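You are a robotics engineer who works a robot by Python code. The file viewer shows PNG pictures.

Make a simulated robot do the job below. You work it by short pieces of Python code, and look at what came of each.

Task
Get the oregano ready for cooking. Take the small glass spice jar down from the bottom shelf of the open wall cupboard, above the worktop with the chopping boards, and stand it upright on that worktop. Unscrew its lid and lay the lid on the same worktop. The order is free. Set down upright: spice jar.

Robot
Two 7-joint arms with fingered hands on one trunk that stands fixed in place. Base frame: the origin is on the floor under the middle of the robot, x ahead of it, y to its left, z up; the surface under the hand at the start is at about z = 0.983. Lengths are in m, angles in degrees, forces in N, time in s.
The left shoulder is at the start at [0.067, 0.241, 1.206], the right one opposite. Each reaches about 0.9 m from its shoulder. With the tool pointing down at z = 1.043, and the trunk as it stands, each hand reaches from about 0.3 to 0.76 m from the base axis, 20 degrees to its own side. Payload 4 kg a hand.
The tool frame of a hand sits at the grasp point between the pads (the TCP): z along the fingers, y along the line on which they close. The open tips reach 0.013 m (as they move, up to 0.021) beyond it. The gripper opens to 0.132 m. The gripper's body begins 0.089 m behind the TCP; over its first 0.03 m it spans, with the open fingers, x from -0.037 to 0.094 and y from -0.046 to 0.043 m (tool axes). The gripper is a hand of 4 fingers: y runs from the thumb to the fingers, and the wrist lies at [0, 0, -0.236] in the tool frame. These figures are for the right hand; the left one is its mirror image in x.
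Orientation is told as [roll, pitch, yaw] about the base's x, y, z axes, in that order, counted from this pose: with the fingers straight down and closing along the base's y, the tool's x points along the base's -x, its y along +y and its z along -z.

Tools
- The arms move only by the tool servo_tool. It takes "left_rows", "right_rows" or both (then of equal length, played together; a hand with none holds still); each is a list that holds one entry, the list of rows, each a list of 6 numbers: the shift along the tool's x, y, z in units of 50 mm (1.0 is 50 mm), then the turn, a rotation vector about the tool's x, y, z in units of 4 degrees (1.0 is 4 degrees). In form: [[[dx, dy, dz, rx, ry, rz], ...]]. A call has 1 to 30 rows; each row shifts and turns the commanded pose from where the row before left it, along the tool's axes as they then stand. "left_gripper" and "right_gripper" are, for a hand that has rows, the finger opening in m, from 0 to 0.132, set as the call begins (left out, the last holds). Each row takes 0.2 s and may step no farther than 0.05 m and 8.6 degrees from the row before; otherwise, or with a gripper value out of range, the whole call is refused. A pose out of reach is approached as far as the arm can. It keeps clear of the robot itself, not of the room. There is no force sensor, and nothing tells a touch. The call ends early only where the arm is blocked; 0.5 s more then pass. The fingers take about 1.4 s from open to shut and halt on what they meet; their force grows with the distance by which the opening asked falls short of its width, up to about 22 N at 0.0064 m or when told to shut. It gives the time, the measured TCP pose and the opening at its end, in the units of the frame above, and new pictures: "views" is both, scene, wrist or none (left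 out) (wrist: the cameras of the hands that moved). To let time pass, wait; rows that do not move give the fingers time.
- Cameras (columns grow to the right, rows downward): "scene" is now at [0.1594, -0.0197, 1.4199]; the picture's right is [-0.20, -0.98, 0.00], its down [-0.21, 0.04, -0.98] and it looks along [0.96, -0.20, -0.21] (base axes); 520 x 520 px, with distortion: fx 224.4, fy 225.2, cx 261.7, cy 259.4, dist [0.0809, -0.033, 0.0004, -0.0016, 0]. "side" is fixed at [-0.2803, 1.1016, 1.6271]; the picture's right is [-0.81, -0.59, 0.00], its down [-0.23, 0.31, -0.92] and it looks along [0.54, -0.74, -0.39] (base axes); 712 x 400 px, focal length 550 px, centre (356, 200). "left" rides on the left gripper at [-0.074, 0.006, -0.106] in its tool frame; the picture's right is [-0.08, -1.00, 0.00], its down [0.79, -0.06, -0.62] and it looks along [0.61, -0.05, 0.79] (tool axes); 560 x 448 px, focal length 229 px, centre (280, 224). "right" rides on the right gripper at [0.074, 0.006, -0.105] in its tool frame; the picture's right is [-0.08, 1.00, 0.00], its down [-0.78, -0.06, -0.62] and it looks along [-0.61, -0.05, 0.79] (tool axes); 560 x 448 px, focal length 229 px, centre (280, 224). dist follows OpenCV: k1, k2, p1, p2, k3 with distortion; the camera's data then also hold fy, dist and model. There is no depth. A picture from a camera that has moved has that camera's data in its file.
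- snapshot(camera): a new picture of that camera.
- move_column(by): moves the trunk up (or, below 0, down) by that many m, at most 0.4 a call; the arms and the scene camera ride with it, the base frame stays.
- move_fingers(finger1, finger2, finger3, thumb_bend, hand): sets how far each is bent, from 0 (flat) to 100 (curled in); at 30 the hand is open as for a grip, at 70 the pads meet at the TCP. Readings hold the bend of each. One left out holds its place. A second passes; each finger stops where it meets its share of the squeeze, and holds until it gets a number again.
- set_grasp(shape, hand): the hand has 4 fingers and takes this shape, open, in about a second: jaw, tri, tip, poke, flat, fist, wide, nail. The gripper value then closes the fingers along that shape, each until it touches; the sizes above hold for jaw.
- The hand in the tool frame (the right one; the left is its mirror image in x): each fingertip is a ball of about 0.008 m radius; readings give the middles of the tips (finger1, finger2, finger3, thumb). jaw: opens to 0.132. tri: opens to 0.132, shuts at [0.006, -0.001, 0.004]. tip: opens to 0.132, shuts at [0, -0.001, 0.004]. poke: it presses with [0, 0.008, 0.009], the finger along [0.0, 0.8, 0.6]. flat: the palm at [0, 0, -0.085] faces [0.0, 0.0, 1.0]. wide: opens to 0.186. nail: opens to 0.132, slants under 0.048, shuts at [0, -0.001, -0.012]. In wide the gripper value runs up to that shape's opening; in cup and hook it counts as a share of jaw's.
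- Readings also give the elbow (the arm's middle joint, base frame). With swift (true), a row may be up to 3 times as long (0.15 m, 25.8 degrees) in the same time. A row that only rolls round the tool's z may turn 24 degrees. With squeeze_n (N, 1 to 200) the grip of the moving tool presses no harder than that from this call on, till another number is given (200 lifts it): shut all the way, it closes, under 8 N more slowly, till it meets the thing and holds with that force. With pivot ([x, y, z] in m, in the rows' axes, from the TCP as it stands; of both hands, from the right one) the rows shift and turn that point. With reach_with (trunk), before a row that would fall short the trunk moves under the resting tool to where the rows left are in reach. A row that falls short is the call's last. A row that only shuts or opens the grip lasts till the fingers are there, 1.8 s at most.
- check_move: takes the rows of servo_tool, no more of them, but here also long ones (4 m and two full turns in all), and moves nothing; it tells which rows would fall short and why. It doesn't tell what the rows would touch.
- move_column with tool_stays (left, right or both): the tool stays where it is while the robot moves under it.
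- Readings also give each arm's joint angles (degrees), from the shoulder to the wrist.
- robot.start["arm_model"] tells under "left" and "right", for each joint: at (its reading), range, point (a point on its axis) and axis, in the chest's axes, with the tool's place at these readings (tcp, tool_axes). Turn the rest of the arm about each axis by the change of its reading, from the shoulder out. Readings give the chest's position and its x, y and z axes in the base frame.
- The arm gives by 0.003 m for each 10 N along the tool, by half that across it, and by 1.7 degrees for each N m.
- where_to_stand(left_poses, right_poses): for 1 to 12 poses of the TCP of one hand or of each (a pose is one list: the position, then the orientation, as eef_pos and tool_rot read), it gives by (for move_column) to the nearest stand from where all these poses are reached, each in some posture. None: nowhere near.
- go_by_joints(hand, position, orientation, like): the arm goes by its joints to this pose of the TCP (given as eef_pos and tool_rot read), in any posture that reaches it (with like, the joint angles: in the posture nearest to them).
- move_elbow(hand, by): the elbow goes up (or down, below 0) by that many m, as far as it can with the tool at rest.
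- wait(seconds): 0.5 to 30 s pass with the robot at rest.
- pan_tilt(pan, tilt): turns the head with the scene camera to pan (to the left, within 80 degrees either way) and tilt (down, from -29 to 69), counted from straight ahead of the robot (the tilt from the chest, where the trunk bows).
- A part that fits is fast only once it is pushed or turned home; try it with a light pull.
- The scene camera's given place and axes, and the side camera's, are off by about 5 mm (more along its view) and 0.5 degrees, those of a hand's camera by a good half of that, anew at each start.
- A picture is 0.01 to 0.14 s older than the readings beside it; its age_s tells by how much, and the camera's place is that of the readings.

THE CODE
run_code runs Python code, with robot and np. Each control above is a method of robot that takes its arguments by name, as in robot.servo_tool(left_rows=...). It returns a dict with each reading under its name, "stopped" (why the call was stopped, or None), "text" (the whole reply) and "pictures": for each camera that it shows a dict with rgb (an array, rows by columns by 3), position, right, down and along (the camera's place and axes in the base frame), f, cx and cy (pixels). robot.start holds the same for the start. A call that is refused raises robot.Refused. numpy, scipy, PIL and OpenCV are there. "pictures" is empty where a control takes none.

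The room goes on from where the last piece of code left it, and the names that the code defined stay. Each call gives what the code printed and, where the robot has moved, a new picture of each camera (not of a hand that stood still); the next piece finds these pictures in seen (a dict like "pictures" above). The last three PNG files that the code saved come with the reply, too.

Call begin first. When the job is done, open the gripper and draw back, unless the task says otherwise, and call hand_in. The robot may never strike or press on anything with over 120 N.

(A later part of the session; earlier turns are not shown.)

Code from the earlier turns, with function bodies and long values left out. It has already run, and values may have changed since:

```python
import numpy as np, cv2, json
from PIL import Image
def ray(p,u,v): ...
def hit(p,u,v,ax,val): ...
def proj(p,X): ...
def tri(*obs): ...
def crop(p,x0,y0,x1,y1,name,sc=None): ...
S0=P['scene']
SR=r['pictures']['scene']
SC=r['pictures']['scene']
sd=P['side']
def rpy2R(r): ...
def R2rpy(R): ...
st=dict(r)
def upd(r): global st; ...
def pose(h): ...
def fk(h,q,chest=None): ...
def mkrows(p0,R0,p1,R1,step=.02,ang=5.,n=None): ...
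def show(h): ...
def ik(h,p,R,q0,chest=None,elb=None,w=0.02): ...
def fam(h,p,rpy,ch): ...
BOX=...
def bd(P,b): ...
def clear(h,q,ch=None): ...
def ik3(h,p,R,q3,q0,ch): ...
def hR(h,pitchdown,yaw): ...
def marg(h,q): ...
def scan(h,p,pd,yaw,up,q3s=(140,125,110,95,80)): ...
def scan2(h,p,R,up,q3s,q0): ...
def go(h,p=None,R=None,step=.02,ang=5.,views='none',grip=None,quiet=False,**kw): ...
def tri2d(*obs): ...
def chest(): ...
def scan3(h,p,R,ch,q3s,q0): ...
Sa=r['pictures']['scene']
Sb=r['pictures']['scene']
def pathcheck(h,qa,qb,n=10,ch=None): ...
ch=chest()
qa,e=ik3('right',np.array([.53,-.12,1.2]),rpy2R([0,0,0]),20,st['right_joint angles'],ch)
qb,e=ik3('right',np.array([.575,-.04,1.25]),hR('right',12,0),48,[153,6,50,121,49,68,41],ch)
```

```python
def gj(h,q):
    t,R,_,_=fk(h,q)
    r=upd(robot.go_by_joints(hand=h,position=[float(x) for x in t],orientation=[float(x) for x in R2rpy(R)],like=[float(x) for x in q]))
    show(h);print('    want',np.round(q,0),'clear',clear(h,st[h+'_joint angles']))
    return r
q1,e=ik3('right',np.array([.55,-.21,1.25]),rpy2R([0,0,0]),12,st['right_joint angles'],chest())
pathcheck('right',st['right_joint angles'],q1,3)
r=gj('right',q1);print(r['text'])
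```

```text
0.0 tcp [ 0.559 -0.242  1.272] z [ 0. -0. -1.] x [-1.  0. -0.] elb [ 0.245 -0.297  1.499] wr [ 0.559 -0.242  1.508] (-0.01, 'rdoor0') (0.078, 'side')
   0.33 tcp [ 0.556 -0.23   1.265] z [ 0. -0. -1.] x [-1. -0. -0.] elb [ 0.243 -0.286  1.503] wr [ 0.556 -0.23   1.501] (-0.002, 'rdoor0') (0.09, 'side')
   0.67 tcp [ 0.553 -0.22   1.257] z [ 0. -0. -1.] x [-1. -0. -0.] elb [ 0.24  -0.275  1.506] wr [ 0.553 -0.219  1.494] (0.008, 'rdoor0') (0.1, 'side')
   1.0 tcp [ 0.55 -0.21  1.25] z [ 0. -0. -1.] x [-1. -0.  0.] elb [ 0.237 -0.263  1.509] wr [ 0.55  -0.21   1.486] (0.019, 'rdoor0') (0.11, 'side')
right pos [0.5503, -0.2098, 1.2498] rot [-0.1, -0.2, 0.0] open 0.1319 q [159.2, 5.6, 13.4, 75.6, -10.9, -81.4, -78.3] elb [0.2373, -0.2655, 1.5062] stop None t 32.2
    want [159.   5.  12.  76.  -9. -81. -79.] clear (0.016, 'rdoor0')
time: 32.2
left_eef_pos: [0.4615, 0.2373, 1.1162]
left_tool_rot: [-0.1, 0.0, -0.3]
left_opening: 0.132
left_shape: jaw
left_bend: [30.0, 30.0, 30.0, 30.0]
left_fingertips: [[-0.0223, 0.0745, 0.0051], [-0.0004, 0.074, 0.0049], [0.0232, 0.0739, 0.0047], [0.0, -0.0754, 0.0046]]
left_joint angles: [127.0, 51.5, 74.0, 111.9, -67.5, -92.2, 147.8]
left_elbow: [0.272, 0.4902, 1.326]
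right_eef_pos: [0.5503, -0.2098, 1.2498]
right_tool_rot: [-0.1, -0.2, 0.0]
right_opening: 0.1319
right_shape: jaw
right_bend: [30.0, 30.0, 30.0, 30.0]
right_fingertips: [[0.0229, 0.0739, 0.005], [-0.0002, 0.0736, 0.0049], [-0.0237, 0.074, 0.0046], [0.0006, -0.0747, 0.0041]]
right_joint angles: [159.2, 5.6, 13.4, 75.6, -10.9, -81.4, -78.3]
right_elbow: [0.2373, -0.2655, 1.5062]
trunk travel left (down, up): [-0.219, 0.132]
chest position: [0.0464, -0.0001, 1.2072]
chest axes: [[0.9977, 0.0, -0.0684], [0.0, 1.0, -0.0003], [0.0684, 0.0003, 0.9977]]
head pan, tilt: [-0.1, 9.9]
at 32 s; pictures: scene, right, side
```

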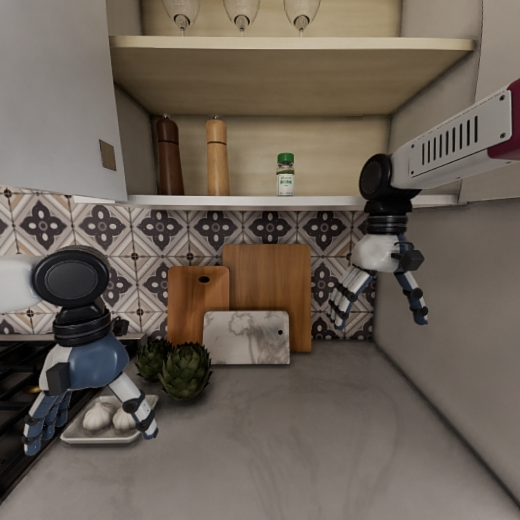

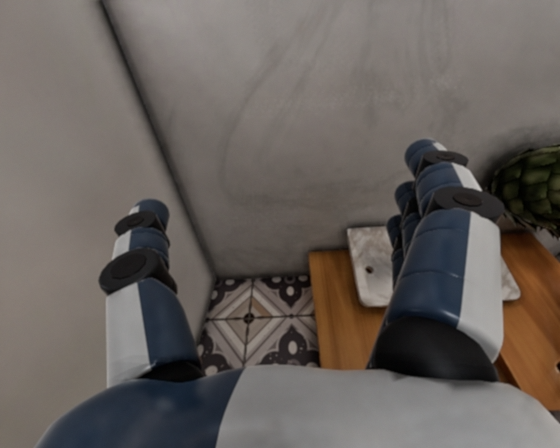

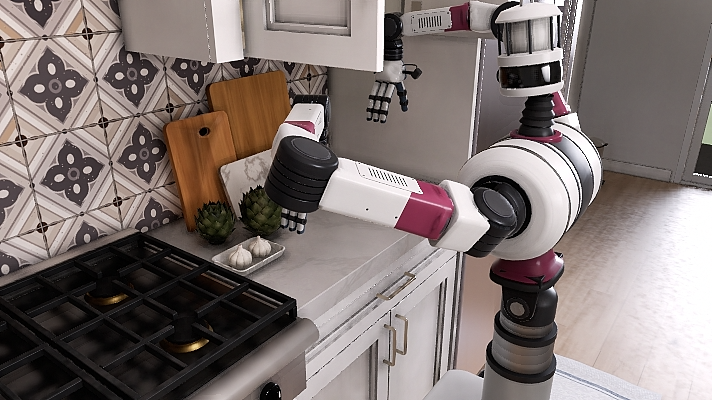

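```python
qa,e=ik3('right',np.array([.53,-.12,1.2]),rpy2R([0,0,0]),18,st['right_joint angles'],chest())
qb,e=ik3('right',np.array([.575,-.04,1.25]),hR('right',12,-5),45,[153,6,50,121,49,68,41],chest())
gj('right',qa)
for s_ in (.25,.5,.75,1):
    q=qa*(1-s_)+qb*s_
    r=gj('right',q)
    if r['stopped'] or np.abs(np.array(st['right_joint angles'])-q)[:4].max()>8: break
```

```text
right pos [0.5298, -0.1199, 1.1998] rot [-0.2, -0.1, -0.1] open 0.1319 q [159.4, -1.8, 18.8, 84.3, -6.8, -72.0, -69.9] elb [0.2384, -0.2202, 1.5057] stop None t 33.1
    want [159.  -2.  18.  84.  -6. -72. -71.] clear (0.043, 'shelf')
right pos [0.5706, 0.0052, 1.1886] rot [29.5, -2.3, -34.0] open 0.132 q [159.6, -1.3, 25.0, 93.7, 9.2, -38.2, -41.1] elb [0.2333, -0.218, 1.5075] stop None t 34.4
    want [160.  -2.  25.  94.  10. -38. -41.] clear (0.056, 'rdoor0')
right pos [0.6013, 0.0667, 1.215] rot [49.6, 22.7, -67.9] open 0.132 q [160.3, -1.3, 31.3, 103.6, 29.4, -3.8, -15.7] elb [0.2256, -0.2153, 1.5097] stop None t 35.8
    want [160.  -1.  32. 104.  25.  -4. -12.] clear (0.061, 'rdoor0')
right pos [0.6097, 0.0443, 1.2375] rot [50.3, 54.7, -104.1] open 0.132 q [160.2, -0.6, 38.6, 113.4, 41.5, 31.0, 16.6] elb [0.2257, -0.2194, 1.5131] stop None t 37.1
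    want [161.  -1.  38. 113.  41.  31.  18.] clear (0.063, 'rdoor0')
right pos [0.5741, -0.0402, 1.252] rot [0.6, 77.8, 175.7] open 0.132 q [161.5, -0.2, 45.1, 123.4, 56.7, 64.4, 46.8] elb [0.2186, -0.2174, 1.5162] stop None t 38.5
    want [161.  -0.  45. 123.  56.  65.  47.] clear (0.067, 'rdoor0')
at 38 s; pictures: scene, right, side
```

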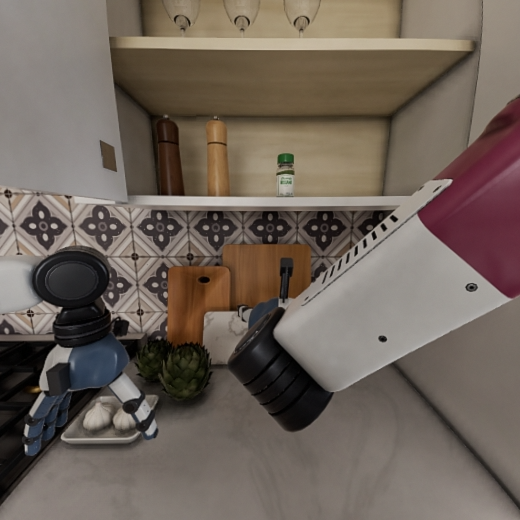

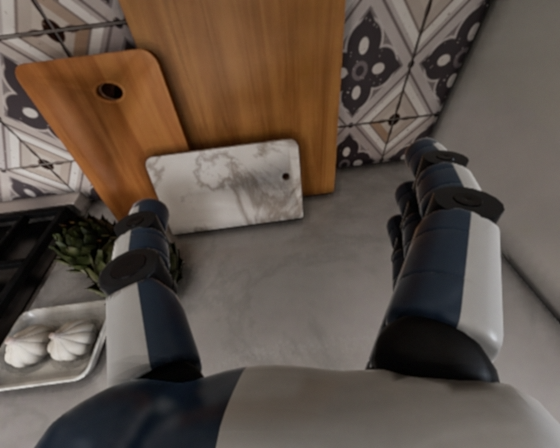

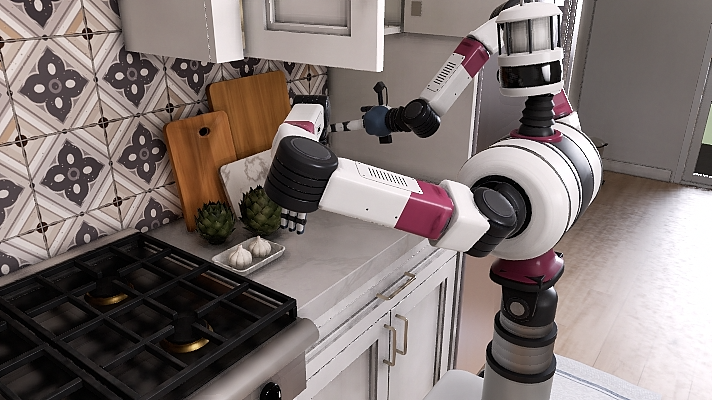

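```python
go('right',grip=.08)
WP=[([.567,-.025,1.33],-10,52),([.565,-.012,1.43],-15,61),([.565,-.012,1.545],-15,68)]
q0=np.array(st['right_joint angles']);QS=[]
for p,yaw,q3 in WP:
    q,e=ik3('right',np.array(p),hR('right',12,yaw),q3,q0,chest());print(q,e,marg('right',q));pathcheck('right',q0,q,2);q0=q;QS.append(q)
print(st['right_fingertips'])
```

```text
right pos [0.5743, -0.0401, 1.2522] rot [1.1, 77.9, 176.2] open 0.0798 q [161.5, -0.3, 45.1, 123.3, 56.8, 64.4, 46.7] elb [0.2201, -0.2154, 1.5145] stop None t 40.4
    clear (0.068, 'rdoor0')
[165.617   1.412  52.    113.905  71.679  67.198  30.923] 2.5336241770664704e-15 (4, 1)
   0.0 tcp [ 0.575 -0.039  1.252] z [ 0.97 -0.08 -0.21] x [ 0.21 -0.01  0.98] elb [ 0.217 -0.217  1.516] wr [ 0.344 -0.019  1.302] (0.068, 'rdoor0') (0.141, 'shelf')
   0.5 tcp [ 0.574 -0.032  1.292] z [ 0.97 -0.13 -0.2 ] x [ 0.2  -0.02  0.98] elb [ 0.205 -0.221  1.522] wr [ 0.344 -0.001  1.339] (0.07, 'rdoor0') (0.121, 'shelf')
   1.0 tcp [ 0.567 -0.025  1.33 ] z [ 0.96 -0.17 -0.21] x [ 0.2  -0.04  0.98] elb [ 0.192 -0.225  1.527] wr [0.339 0.015 1.379] (0.074, 'rdoor0') (0.09, 'shelf')
[164.52    2.734  61.     97.165  80.627  76.612  11.489] 7.680352282095213e-16 (5, 1)
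   0.0 tcp [ 0.567 -0.025  1.33 ] z [ 0.96 -0.17 -0.21] x [ 0.2  -0.04  0.98] elb [ 0.192 -0.225  1.527] wr [0.339 0.015 1.379] (0.074, 'rdoor0') (0.09, 'shelf')
   0.5 tcp [ 0.569 -0.015  1.383] z [ 0.96 -0.21 -0.19] x [ 0.19 -0.04  0.98] elb [ 0.193 -0.228  1.527] wr [0.343 0.035 1.428] (0.072, 'rdoor0') (0.038, 'shelf')
   1.0 tcp [ 0.565 -0.012  1.43 ] z [ 0.94 -0.25 -0.21] x [ 0.2  -0.05  0.98] elb [ 0.195 -0.231  1.526] wr [0.342 0.048 1.479] (0.07, 'rdoor0') (0.012, 'shelf')
[163.679   2.391  68.     76.642  83.772  80.859  -9.501] 9.216947866355695e-16 (6, 1)
   0.0 tcp [ 0.565 -0.012  1.43 ] z [ 0.94 -0.25 -0.21] x [ 0.2  -0.05  0.98] elb [ 0.195 -0.231  1.526] wr [0.342 0.048 1.479] (0.07, 'rdoor0') (0.012, 'shelf')
   0.5 tcp [ 0.567 -0.007  1.49 ] z [ 0.95 -0.26 -0.2 ] x [ 0.19 -0.05  0.98] elb [ 0.195 -0.229  1.526] wr [0.343 0.053 1.537] (0.072, 'rdoor0') (0.023, 'shelf')
   1.0 tcp [ 0.565 -0.012  1.545] z [ 0.94 -0.25 -0.21] x [ 0.2  -0.05  0.98] elb [ 0.196 -0.227  1.526] wr [0.342 0.048 1.594] (0.074, 'rdoor0') (0.044, 'shelf')
[[0.0222, 0.0472, 0.0047], [0.0004, 0.0478, 0.0043], [-0.0221, 0.0485, 0.0047], [-0.0003, -0.05, 0.0038]]
at 40 s; pictures: scene, right, side
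```

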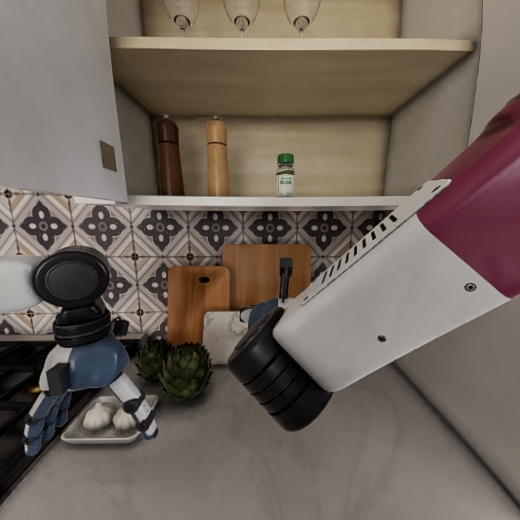

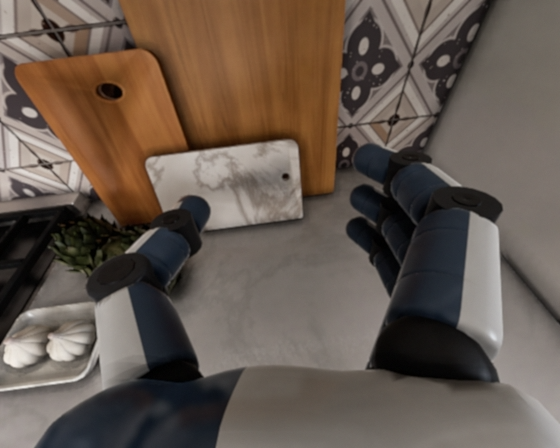

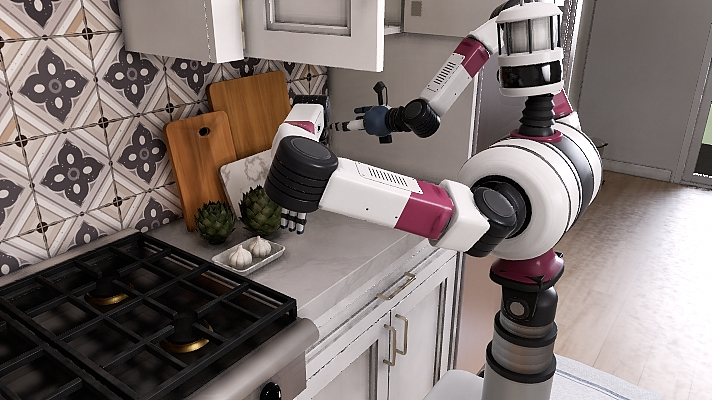

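```python
for p,yaw in (([.567,-.03,1.29],-8),([.565,-.02,1.33],-12),([.565,-.012,1.385],-15)):
    r=go('right',p,hR('right',12,yaw))
    if r['stopped'] or clear('right',st['right_joint angles'])[0]<.025: break
```

```text
right pos [0.5694, -0.028, 1.2899] rot [-1.0, 78.0, 170.9] open 0.0794 q [159.6, 3.4, 53.1, 118.6, 63.6, 71.4, 36.5] elb [0.2252, -0.238, 1.5114] stop None t 41.2
    clear (0.048, 'rdoor0')
right pos [0.5625, -0.0216, 1.3298] rot [-0.4, 78.0, 167.7] open 0.0794 q [153.9, 7.1, 63.9, 112.6, 66.4, 83.0, 25.7] elb [0.2485, -0.2573, 1.4969] stop None t 42.2
    clear (0.025, 'rdoor0')
right pos [0.5659, -0.0113, 1.3849] rot [-0.5, 78.2, 164.7] open 0.0794 q [156.4, 4.9, 66.2, 103.1, 72.2, 84.3, 17.6] elb [0.2364, -0.2434, 1.5078] stop None t 43.3
    clear (0.042, 'rdoor0')
at 43 s; pictures: scene, right, side
```

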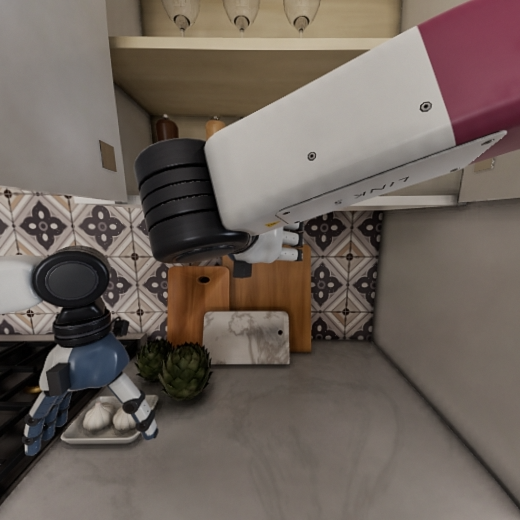

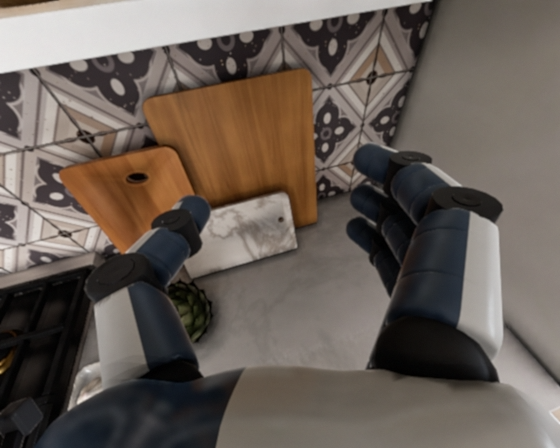

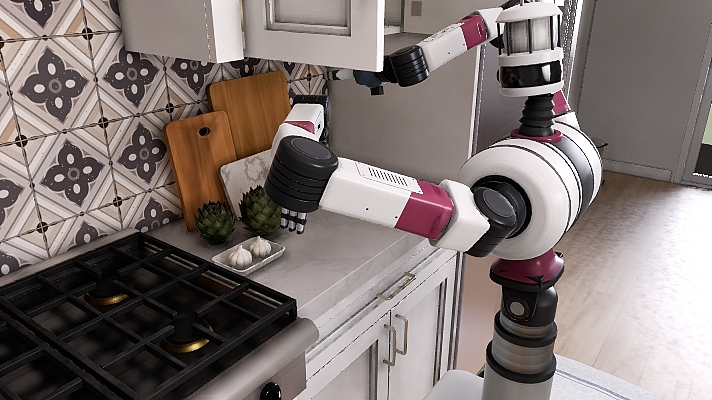

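```python
crop(seen['side'],310,30,450,120,'a.png');crop(seen['scene'],200,190,330,300,'b.png')
p,R=pose('right')
X,e=tri((seen['side'],377,95),(seen['scene'],242,277));print(X,e,R.T@(X-p))
W=seen['right'];print(W['position'])
print('shelf top edge',hit(W,0,14,2,1.47),hit(W,0,73,2,1.454),hit(W,430,1,2,1.454))
```

```text
[0.447 0.025 1.351] [0.0002462527996214584, 0.00024625279962137603] [-0.059 -0.005 -0.115]
[0.478 0.005 1.479]
shelf top edge [0.651 0.091 1.47 ] [0.623 0.093 1.454] [ 0.63  -0.126  1.454]
at 43 s; pictures: a.png, b.png
```

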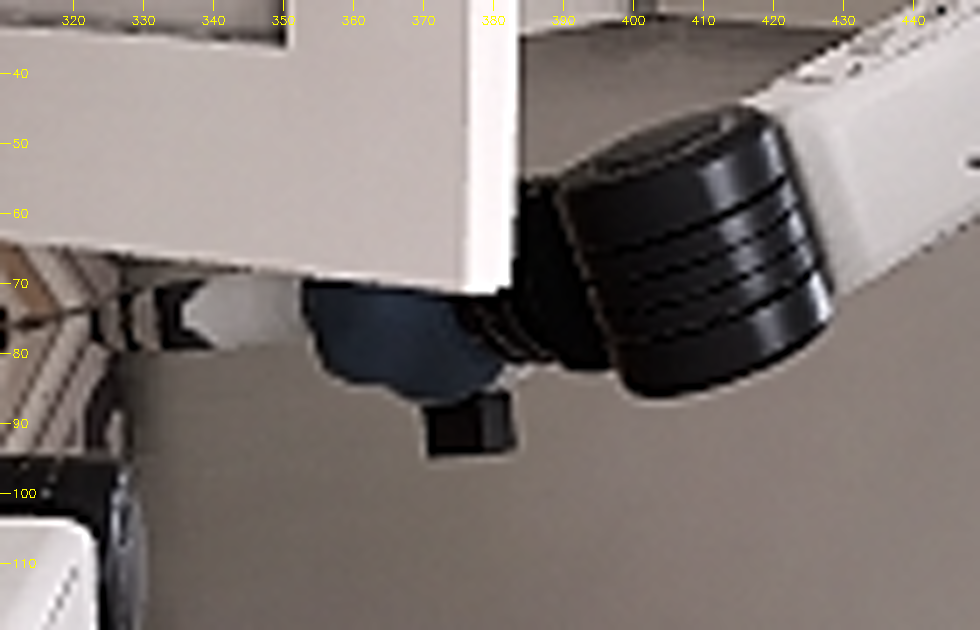

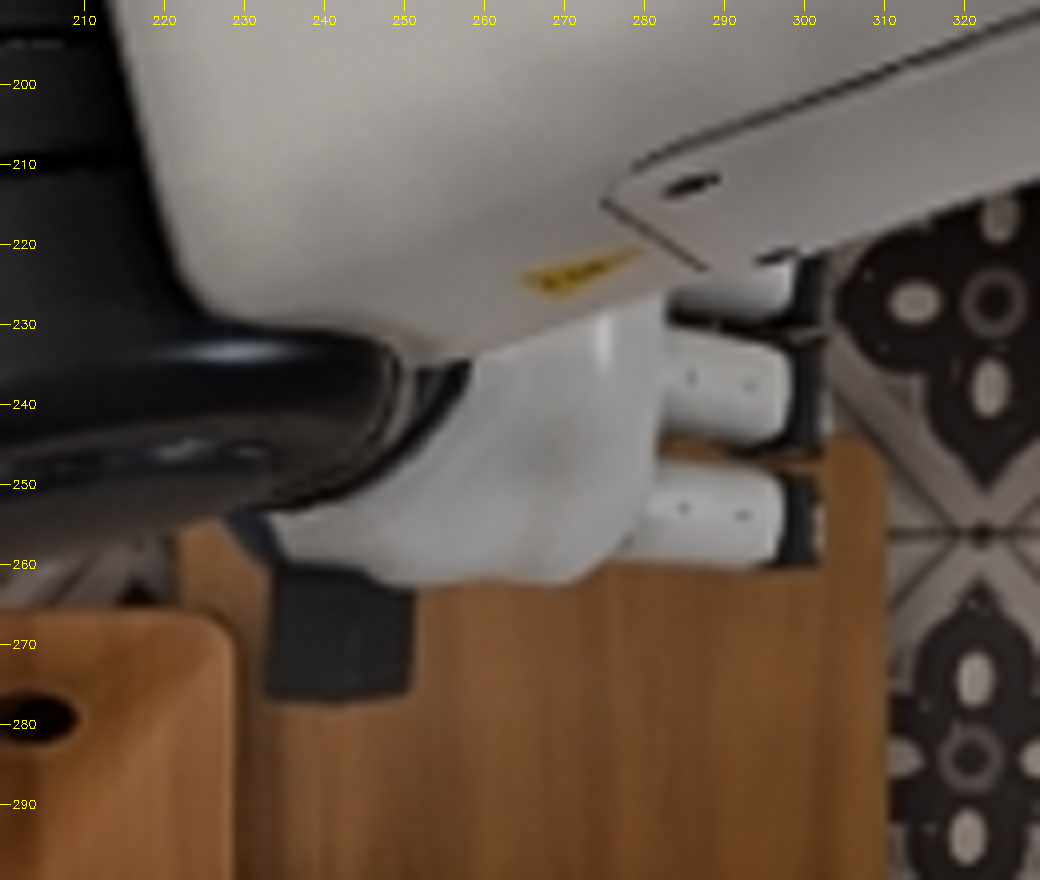

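```python
for p,yaw in (([.565,-.012,1.45],-15),([.565,-.012,1.50],-15),([.57,-.015,1.545],-15)):
    r=go('right',p,hR('right',12,yaw))
    if r['stopped'] or clear('right',st['right_joint angles'])[0]<.025: break
```

```text
right pos [0.5641, -0.0119, 1.4522] rot [-0.2, 78.0, 164.8] open 0.0794 q [156.6, 6.5, 72.0, 93.7, 73.7, 86.8, 5.4] elb [0.2321, -0.2501, 1.5057] stop None t 44.6
    clear (0.037, 'rdoor0')
right pos [0.5653, -0.0108, 1.4973] rot [-0.1, 78.0, 164.9] open 0.0794 q [156.8, 5.7, 75.0, 85.7, 74.6, 87.6, -2.5] elb [0.2292, -0.2465, 1.5078] stop None t 45.6
    clear (0.043, 'rdoor0')
right pos [0.5702, -0.0157, 1.5457] rot [-0.2, 78.0, 164.8] open 0.0794 q [157.8, 4.3, 76.0, 75.9, 76.1, 86.7, -11.2] elb [0.2257, -0.2378, 1.512] stop None t 46.6
    clear (0.054, 'rdoor0')
at 47 s; pictures: scene, right, side
```

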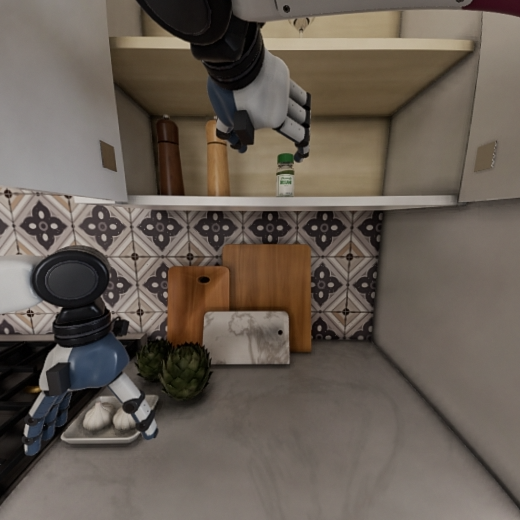

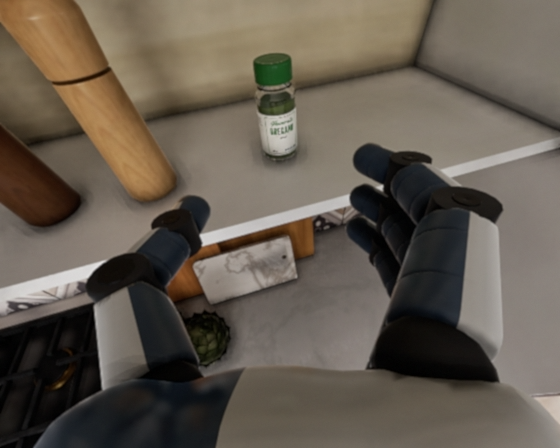

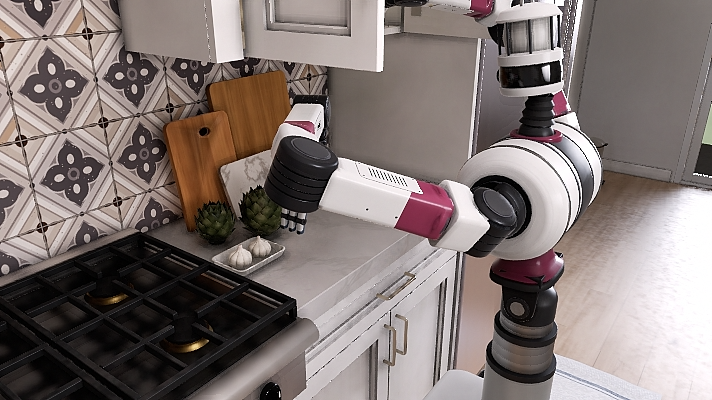

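```python
W1=seen['right'];Sd=seen['scene']
def overlay(p,circles,box,name,pts=()):
    x0,y0,x1,y1=box;sc=max(1,int(1000/max(x1-x0,y1-y0)))
    crop(p,x0,y0,x1,y1,name,sc);I=np.array(Image.open(name))
    th=np.linspace(0,2*np.pi,48,endpoint=False)
    for c,rad in circles:
        X=np.array(c)+np.c_[np.cos(th),np.sin(th),0*th]*rad
        for u,v in proj(p,X): cv2.circle(I,(int((u-x0+.5)*sc),int((v-y0+.5)*sc)),1,(255,0,255),-1)
    for X in pts:
        u,v=proj(p,X)[0];cv2.drawMarker(I,(int((u-x0+.5)*sc),int((v-y0+.5)*sc)),(0,255,255),0,12,1)
    Image.fromarray(I).save(name)
def jarc(x,y,z): return [([x,y,z],.02),([x,y,z+.066],.021),([x,y,z+.081],.0185),([x,y,z+.099],.0185)]
print(tri((W1,272,60),(Sd,285.7,154.5),(SC,283.2,230.6)))
overlay(W1,jarc(.711,-.055,1.47),(215,40,345,180),'a.png')
overlay(Sd,jarc(.711,-.055,1.47),(255,140,315,215),'b.png')
print(hit(W1,290,210,2,1.47),hit(W1,210,231,2,1.47),hit(W1,550,141,2,1.47))
```

```text
(array([ 0.735, -0.057,  1.575]), [0.0005312916708810603, 0.000429639185037733, 0.0008762650372619719])
[ 0.639 -0.041  1.47 ] [0.639 0.042 1.47 ] [ 0.639 -0.367  1.47 ]
at 47 s; pictures: a.png, b.png
```

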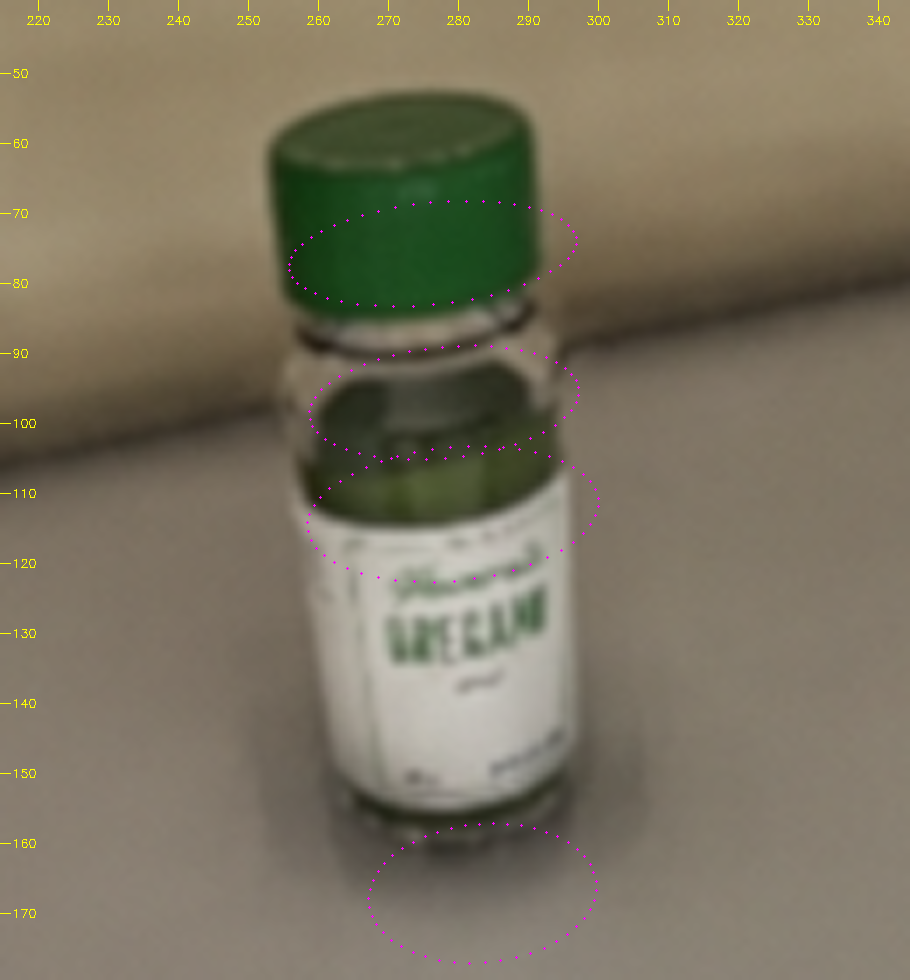

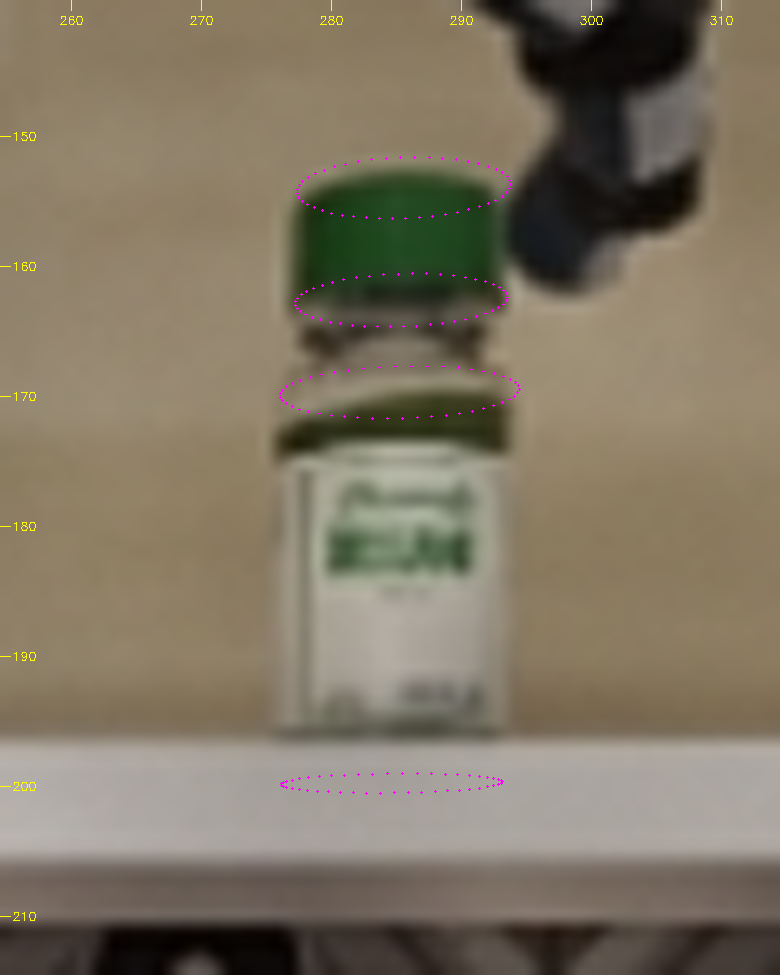

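```python
print(tri((W1,272,58),(Sd,285.5,155.2),(SC,283.1,231),(S0,226.5,141.3)))
for x in (.625,.63,.635,.64):
    print(x,hit(Sd,285,196.2,0,x)[2],hit(SC,283,268.8,0,x)[2],hit(W1,290,209,0,x)[2],'bottom',hit(Sd,285,205.5,0,x)[2],hit(W,200,38,0,x)[2])
def jarc(x,y,z): return [([x,y,z],.0195),([x,y,z+.07],.0215),([x,y,z+.083],.0195),([x,y,z+.103],.0195)]
overlay(W1,jarc(.742,-.056,1.472),(215,40,345,180),'a.png')
overlay(Sd,jarc(.742,-.056,1.472),(255,140,315,215),'b.png')
crop(W1,200,180,360,250,'c.png')
```

```text
(array([ 0.74 , -0.058,  1.575]), [0.001318733763951124, 0.0005738672920137051, 0.0012065187010158501, 0.0002021279506373311])
0.625 1.4695477405455966 1.4699651922401373 1.4864099503594594 bottom 1.4517451114583253 1.4546530732840937
0.63 1.4700440516098947 1.4701960167898938 1.480945184692069 bottom 1.4520495424936597 1.453834036270609
0.635 1.470540362674193 1.4704268413396502 1.4754804190246784 bottom 1.452353973528994 1.4530149992571246
0.64 1.4710366737384915 1.4706576658894064 1.4700156533572881 bottom 1.4526584045643285 1.45219596224364
at 47 s; pictures: a.png, b.png, c.png
```

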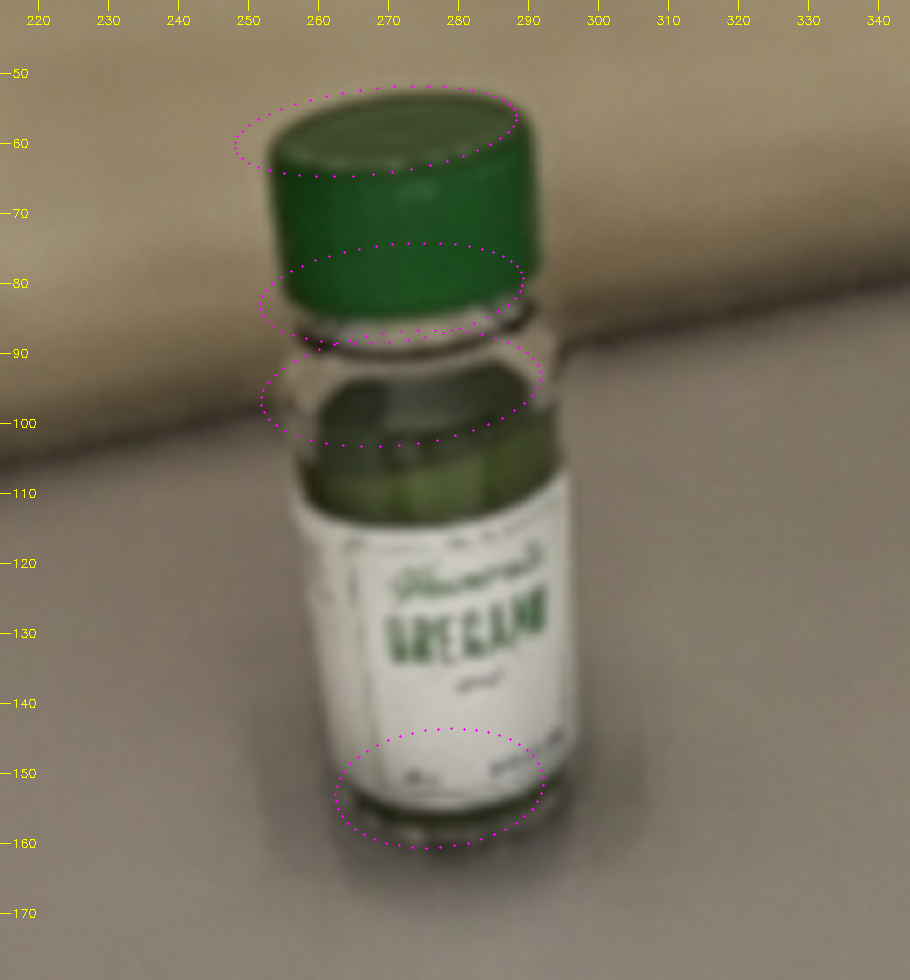

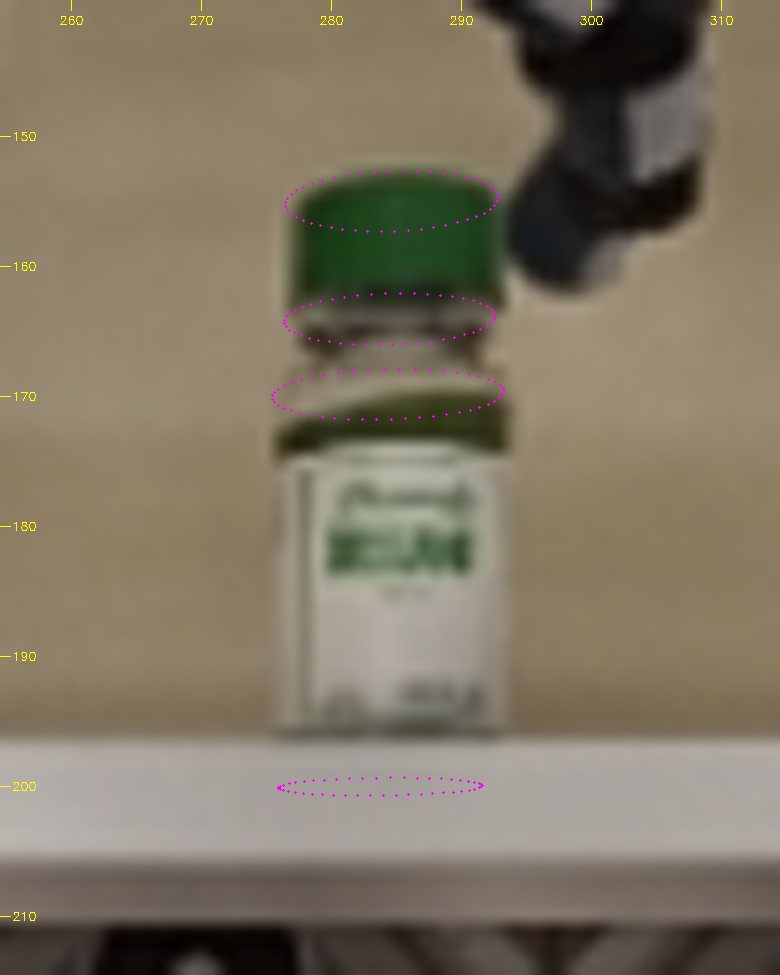

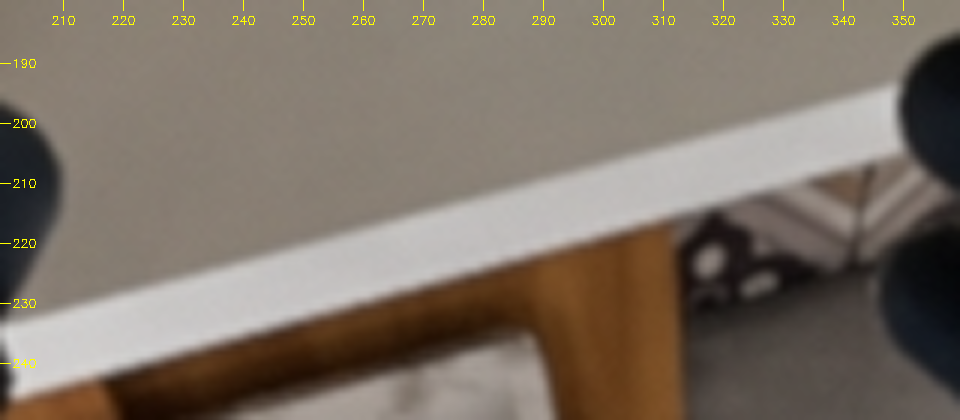

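```python
BOX['shelf']=([.635,-.41,1.451],[1,.5,1.472])
J=np.array([.743,-.059,1.471]);RG=hR('right',15,-15);d=np.array([np.cos(np.radians(-15)),np.sin(np.radians(-15)),0])
G=J+[0,0,.044]-d*.003
scan3('right',G,RG,chest(),(90,75,60),st['right_joint angles'])
p,R=pose('right');print(robot.check_move(right_rows=[mkrows(p,R,G,RG)])['text'])
go('right',G-d*.12+[0,0,.02],RG)
if clear('right',st['right_joint angles'])[0]>.025: go('right',G-d*.07+[0,0,.008],RG)
```

```text
right [ 0.74  -0.058  1.515] [ -0.  75. 165.]
     [133.  -1.  90.  45.  54.  78. -32.] 0.0 elb [ 0.332 -0.206  1.423] marg (22, 2) (0.036, 'shelf')
     [139.  -2.  75.  45.  68.  72. -28.] 0.0 elb [ 0.314 -0.202  1.443] marg (21, 2) (0.036, 'shelf')
     [145.  -4.  60.  45.  83.  66. -27.] 0.0 elb [ 0.294 -0.191  1.46 ] marg (19, 2) (0.036, 'shelf')
every row is in reach
right fingertips at the last pose, as now bent (base frame): [[0.738, -0.108, 1.536], [0.732, -0.107, 1.514], [0.726, -0.106, 1.491], [0.757, -0.012, 1.514]]
right pos [0.6232, -0.0278, 1.5347] rot [0.7, 75.0, 165.4] open 0.0794 q [152.7, 3.0, 74.1, 67.7, 75.7, 82.7, -16.3] elb [0.2523, -0.2292, 1.4944] stop None t 47.9
    clear (0.054, 'rdoor0')
right pos [0.6743, -0.0415, 1.522] rot [0.7, 75.0, 165.4] open 0.0794 q [147.9, 2.0, 71.9, 60.8, 73.5, 77.7, -19.6] elb [0.2799, -0.2228, 1.4796] stop None t 48.9
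    clear (0.058, 'rdoor0')
at 49 s; pictures: scene, right, side
```

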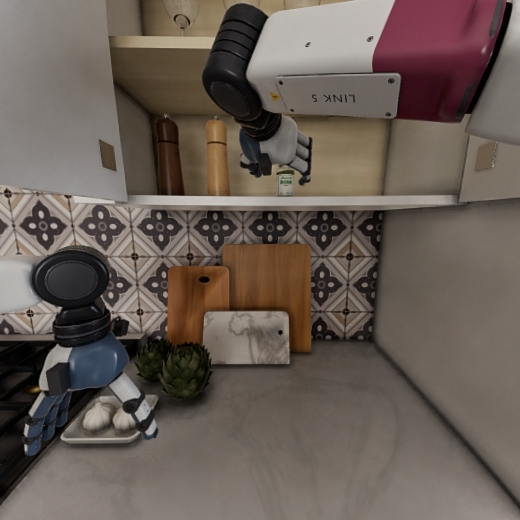

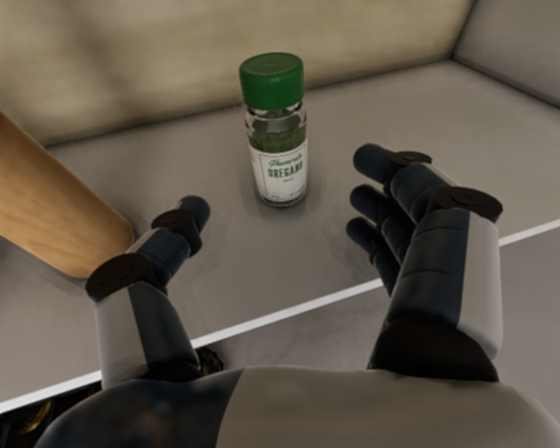

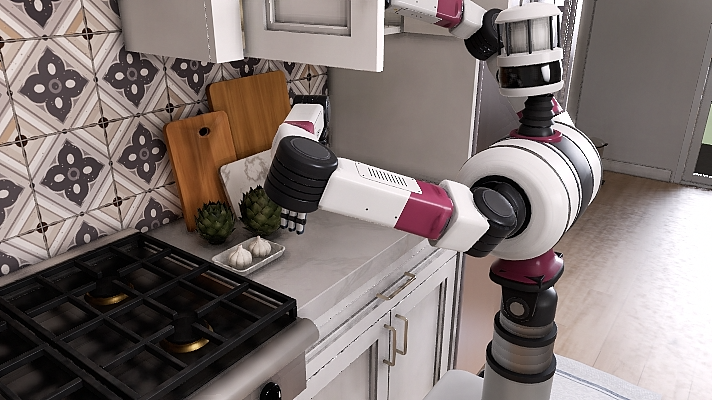

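```python
W2=seen['right']
def jarc(x,y,z): return [([x,y,z],.0195),([x,y,z+.07],.0215),([x,y,z+.087],.0185),([x,y,z+.104],.0185)]
def tips(h):
    p,R=pose(h);return np.array(st[h+'_fingertips'])@R.T+p
overlay(W2,jarc(*J),(170,40,400,260),'a.png',tips('right'))
print(tri((W1,271.7,58),(W2,271.3,65)))
```

```text
(array([ 0.716, -0.054,  1.581]), [0.0001916442951765228, 0.00019164429517633952])
at 49 s; pictures: a.png
```

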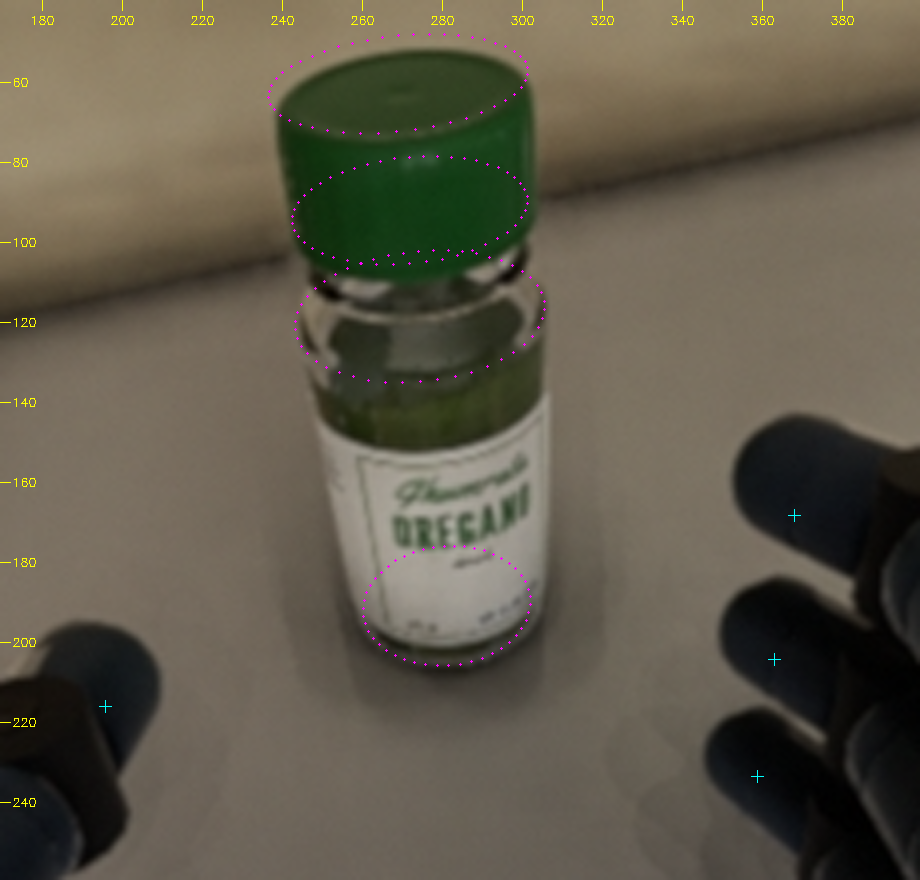

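```python
J=np.array([.742,-.0595,1.471])
G=J+[0,0,.044]-d*.004
go('right',G,RG,step=.012)
W3=robot.snapshot(camera='right')['pictures']['right']
overlay(W3,jarc(*J),(150,40,420,310),'a.png',tips('right'))
crop(robot.snapshot(camera='scene')['pictures']['scene'],230,120,340,220,'b.png')
```

```text
right pos [0.7387, -0.0574, 1.515] rot [0.8, 74.9, 166.0] open 0.0794 q [141.1, -2.0, 70.6, 45.8, 72.6, 70.7, -27.6] elb [0.3103, -0.2038, 1.4475] stop None t 50.5
    clear (0.037, 'shelf')
at 50 s; pictures: scene, right, side, a.png, b.png
```

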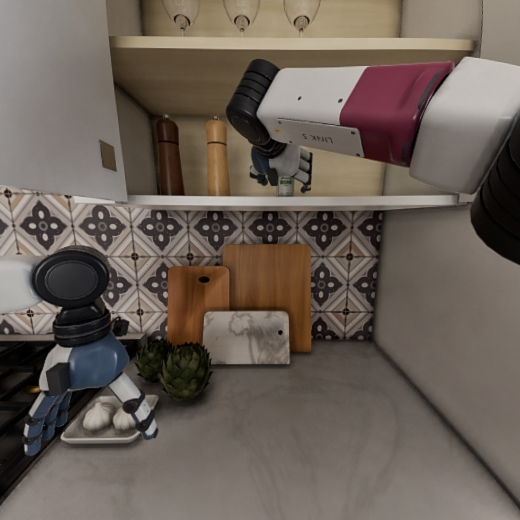

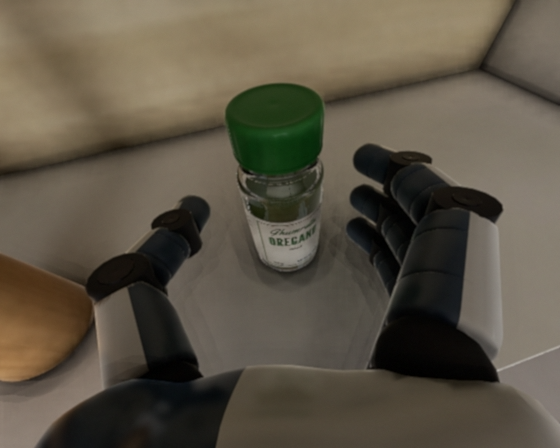

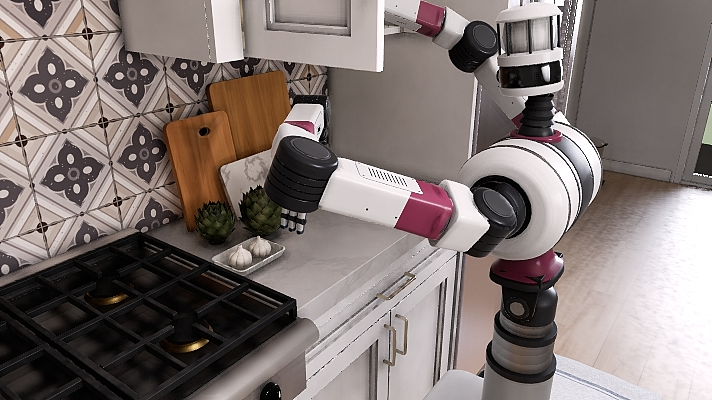

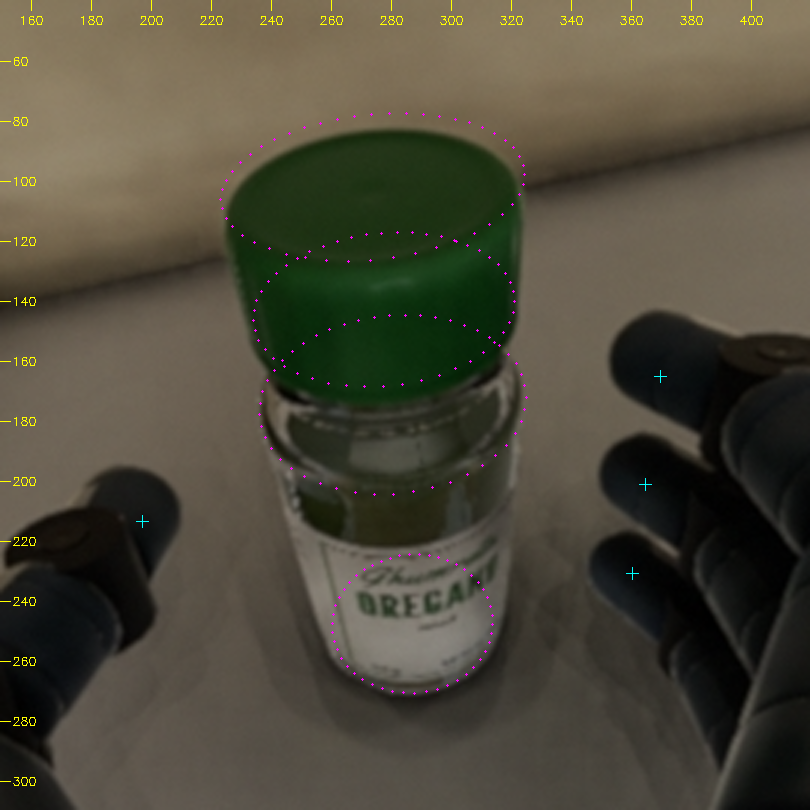

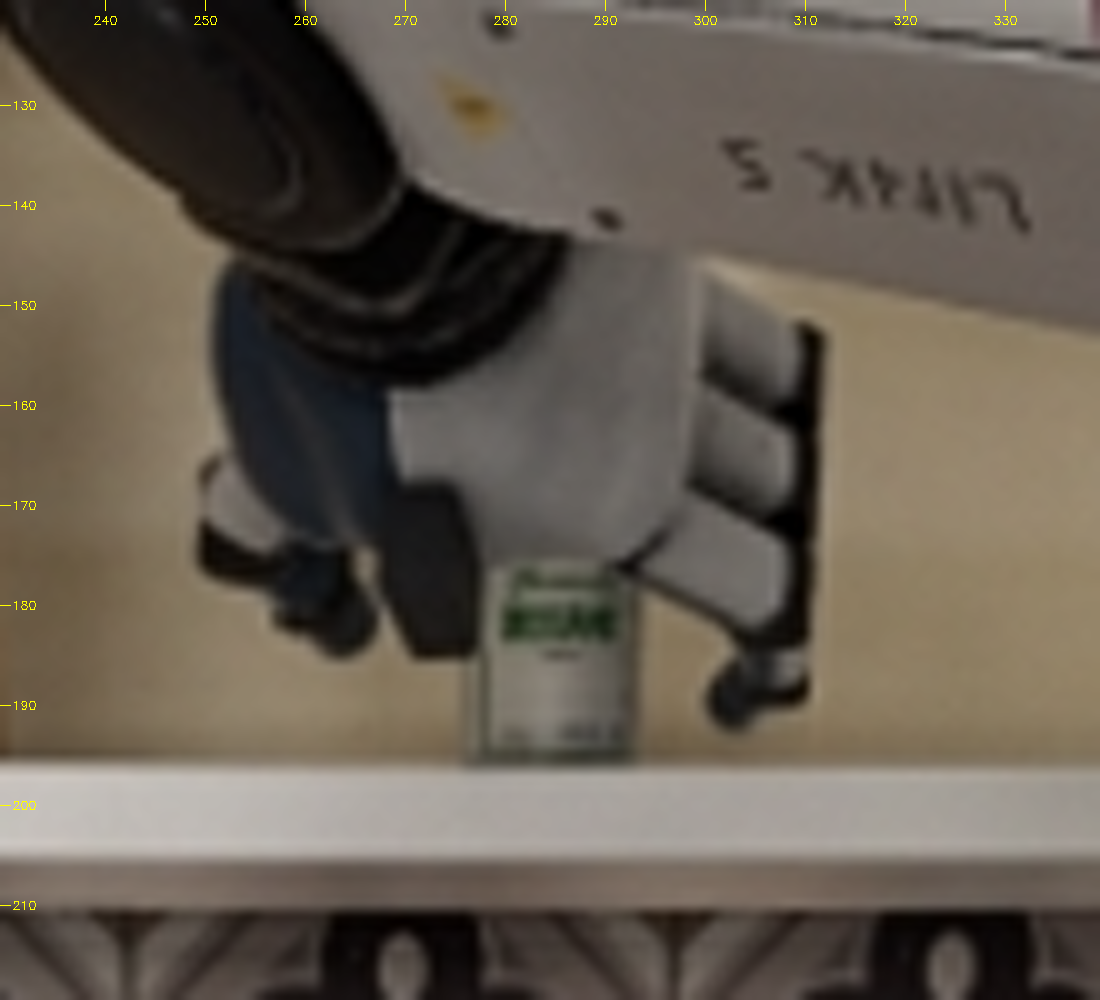

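```python
go('right',[.738,-.0597,1.5145],RG)
Z6=[0.]*6
r=upd(robot.servo_tool(right_rows=[[Z6]*3],right_gripper=.055));show('right')
r=upd(robot.servo_tool(right_rows=[[Z6]*8],right_gripper=0.0,squeeze_n=7));show('right');print(st['right_fingertips'],st['right_bend'])
r=upd(robot.servo_tool(right_rows=[[Z6]*4],right_gripper=0.0,squeeze_n=200,views='both'));show('right');print(st['right_fingertips'],st['right_bend'])
W4=r['pictures']['right']
overlay(W4,jarc(*J),(150,40,420,310),'a.png',tips('right'))
crop(r['pictures']['scene'],230,120,340,220,'b.png')
```

```text
right pos [0.7369, -0.0587, 1.5166] rot [-1.4, 75.3, 163.8] open 0.0794 q [141.5, -1.1, 70.4, 47.5, 72.1, 70.5, -26.1] elb [0.3058, -0.2074, 1.4512] stop None t 51.0
    clear (0.037, 'shelf')
right pos [0.7371, -0.0586, 1.5165] rot [-1.6, 75.3, 163.6] open 0.0544 q [141.5, -1.1, 70.5, 47.5, 72.2, 70.6, -26.1] elb [0.3058, -0.2074, 1.4512] stop None t 52.5
right pos [0.7372, -0.0587, 1.5165] rot [-1.5, 75.2, 163.9] open 0.037 q [141.5, -1.1, 70.5, 47.5, 72.2, 70.6, -26.2] elb [0.3058, -0.2074, 1.4512] stop None t 55.1
[[0.0227, 0.0256, 0.0047], [0.0003, 0.0263, 0.005], [-0.023, 0.0272, 0.0042], [0.0, -0.0292, 0.0036]] [59.0, 59.0, 59.0, 58.0]
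right pos [0.7373, -0.0586, 1.5165] rot [-1.6, 75.2, 163.7] open 0.0365 q [141.4, -1.1, 70.5, 47.4, 72.2, 70.6, -26.2] elb [0.3058, -0.2074, 1.4512] stop None t 56.0
[[0.0227, 0.0256, 0.0047], [0.0003, 0.0263, 0.005], [-0.0233, 0.0261, 0.0053], [0.0, -0.028, 0.0033]] [59.0, 59.0, 59.0, 59.0]
at 56 s; pictures: scene, right, side, a.png, b.png
```

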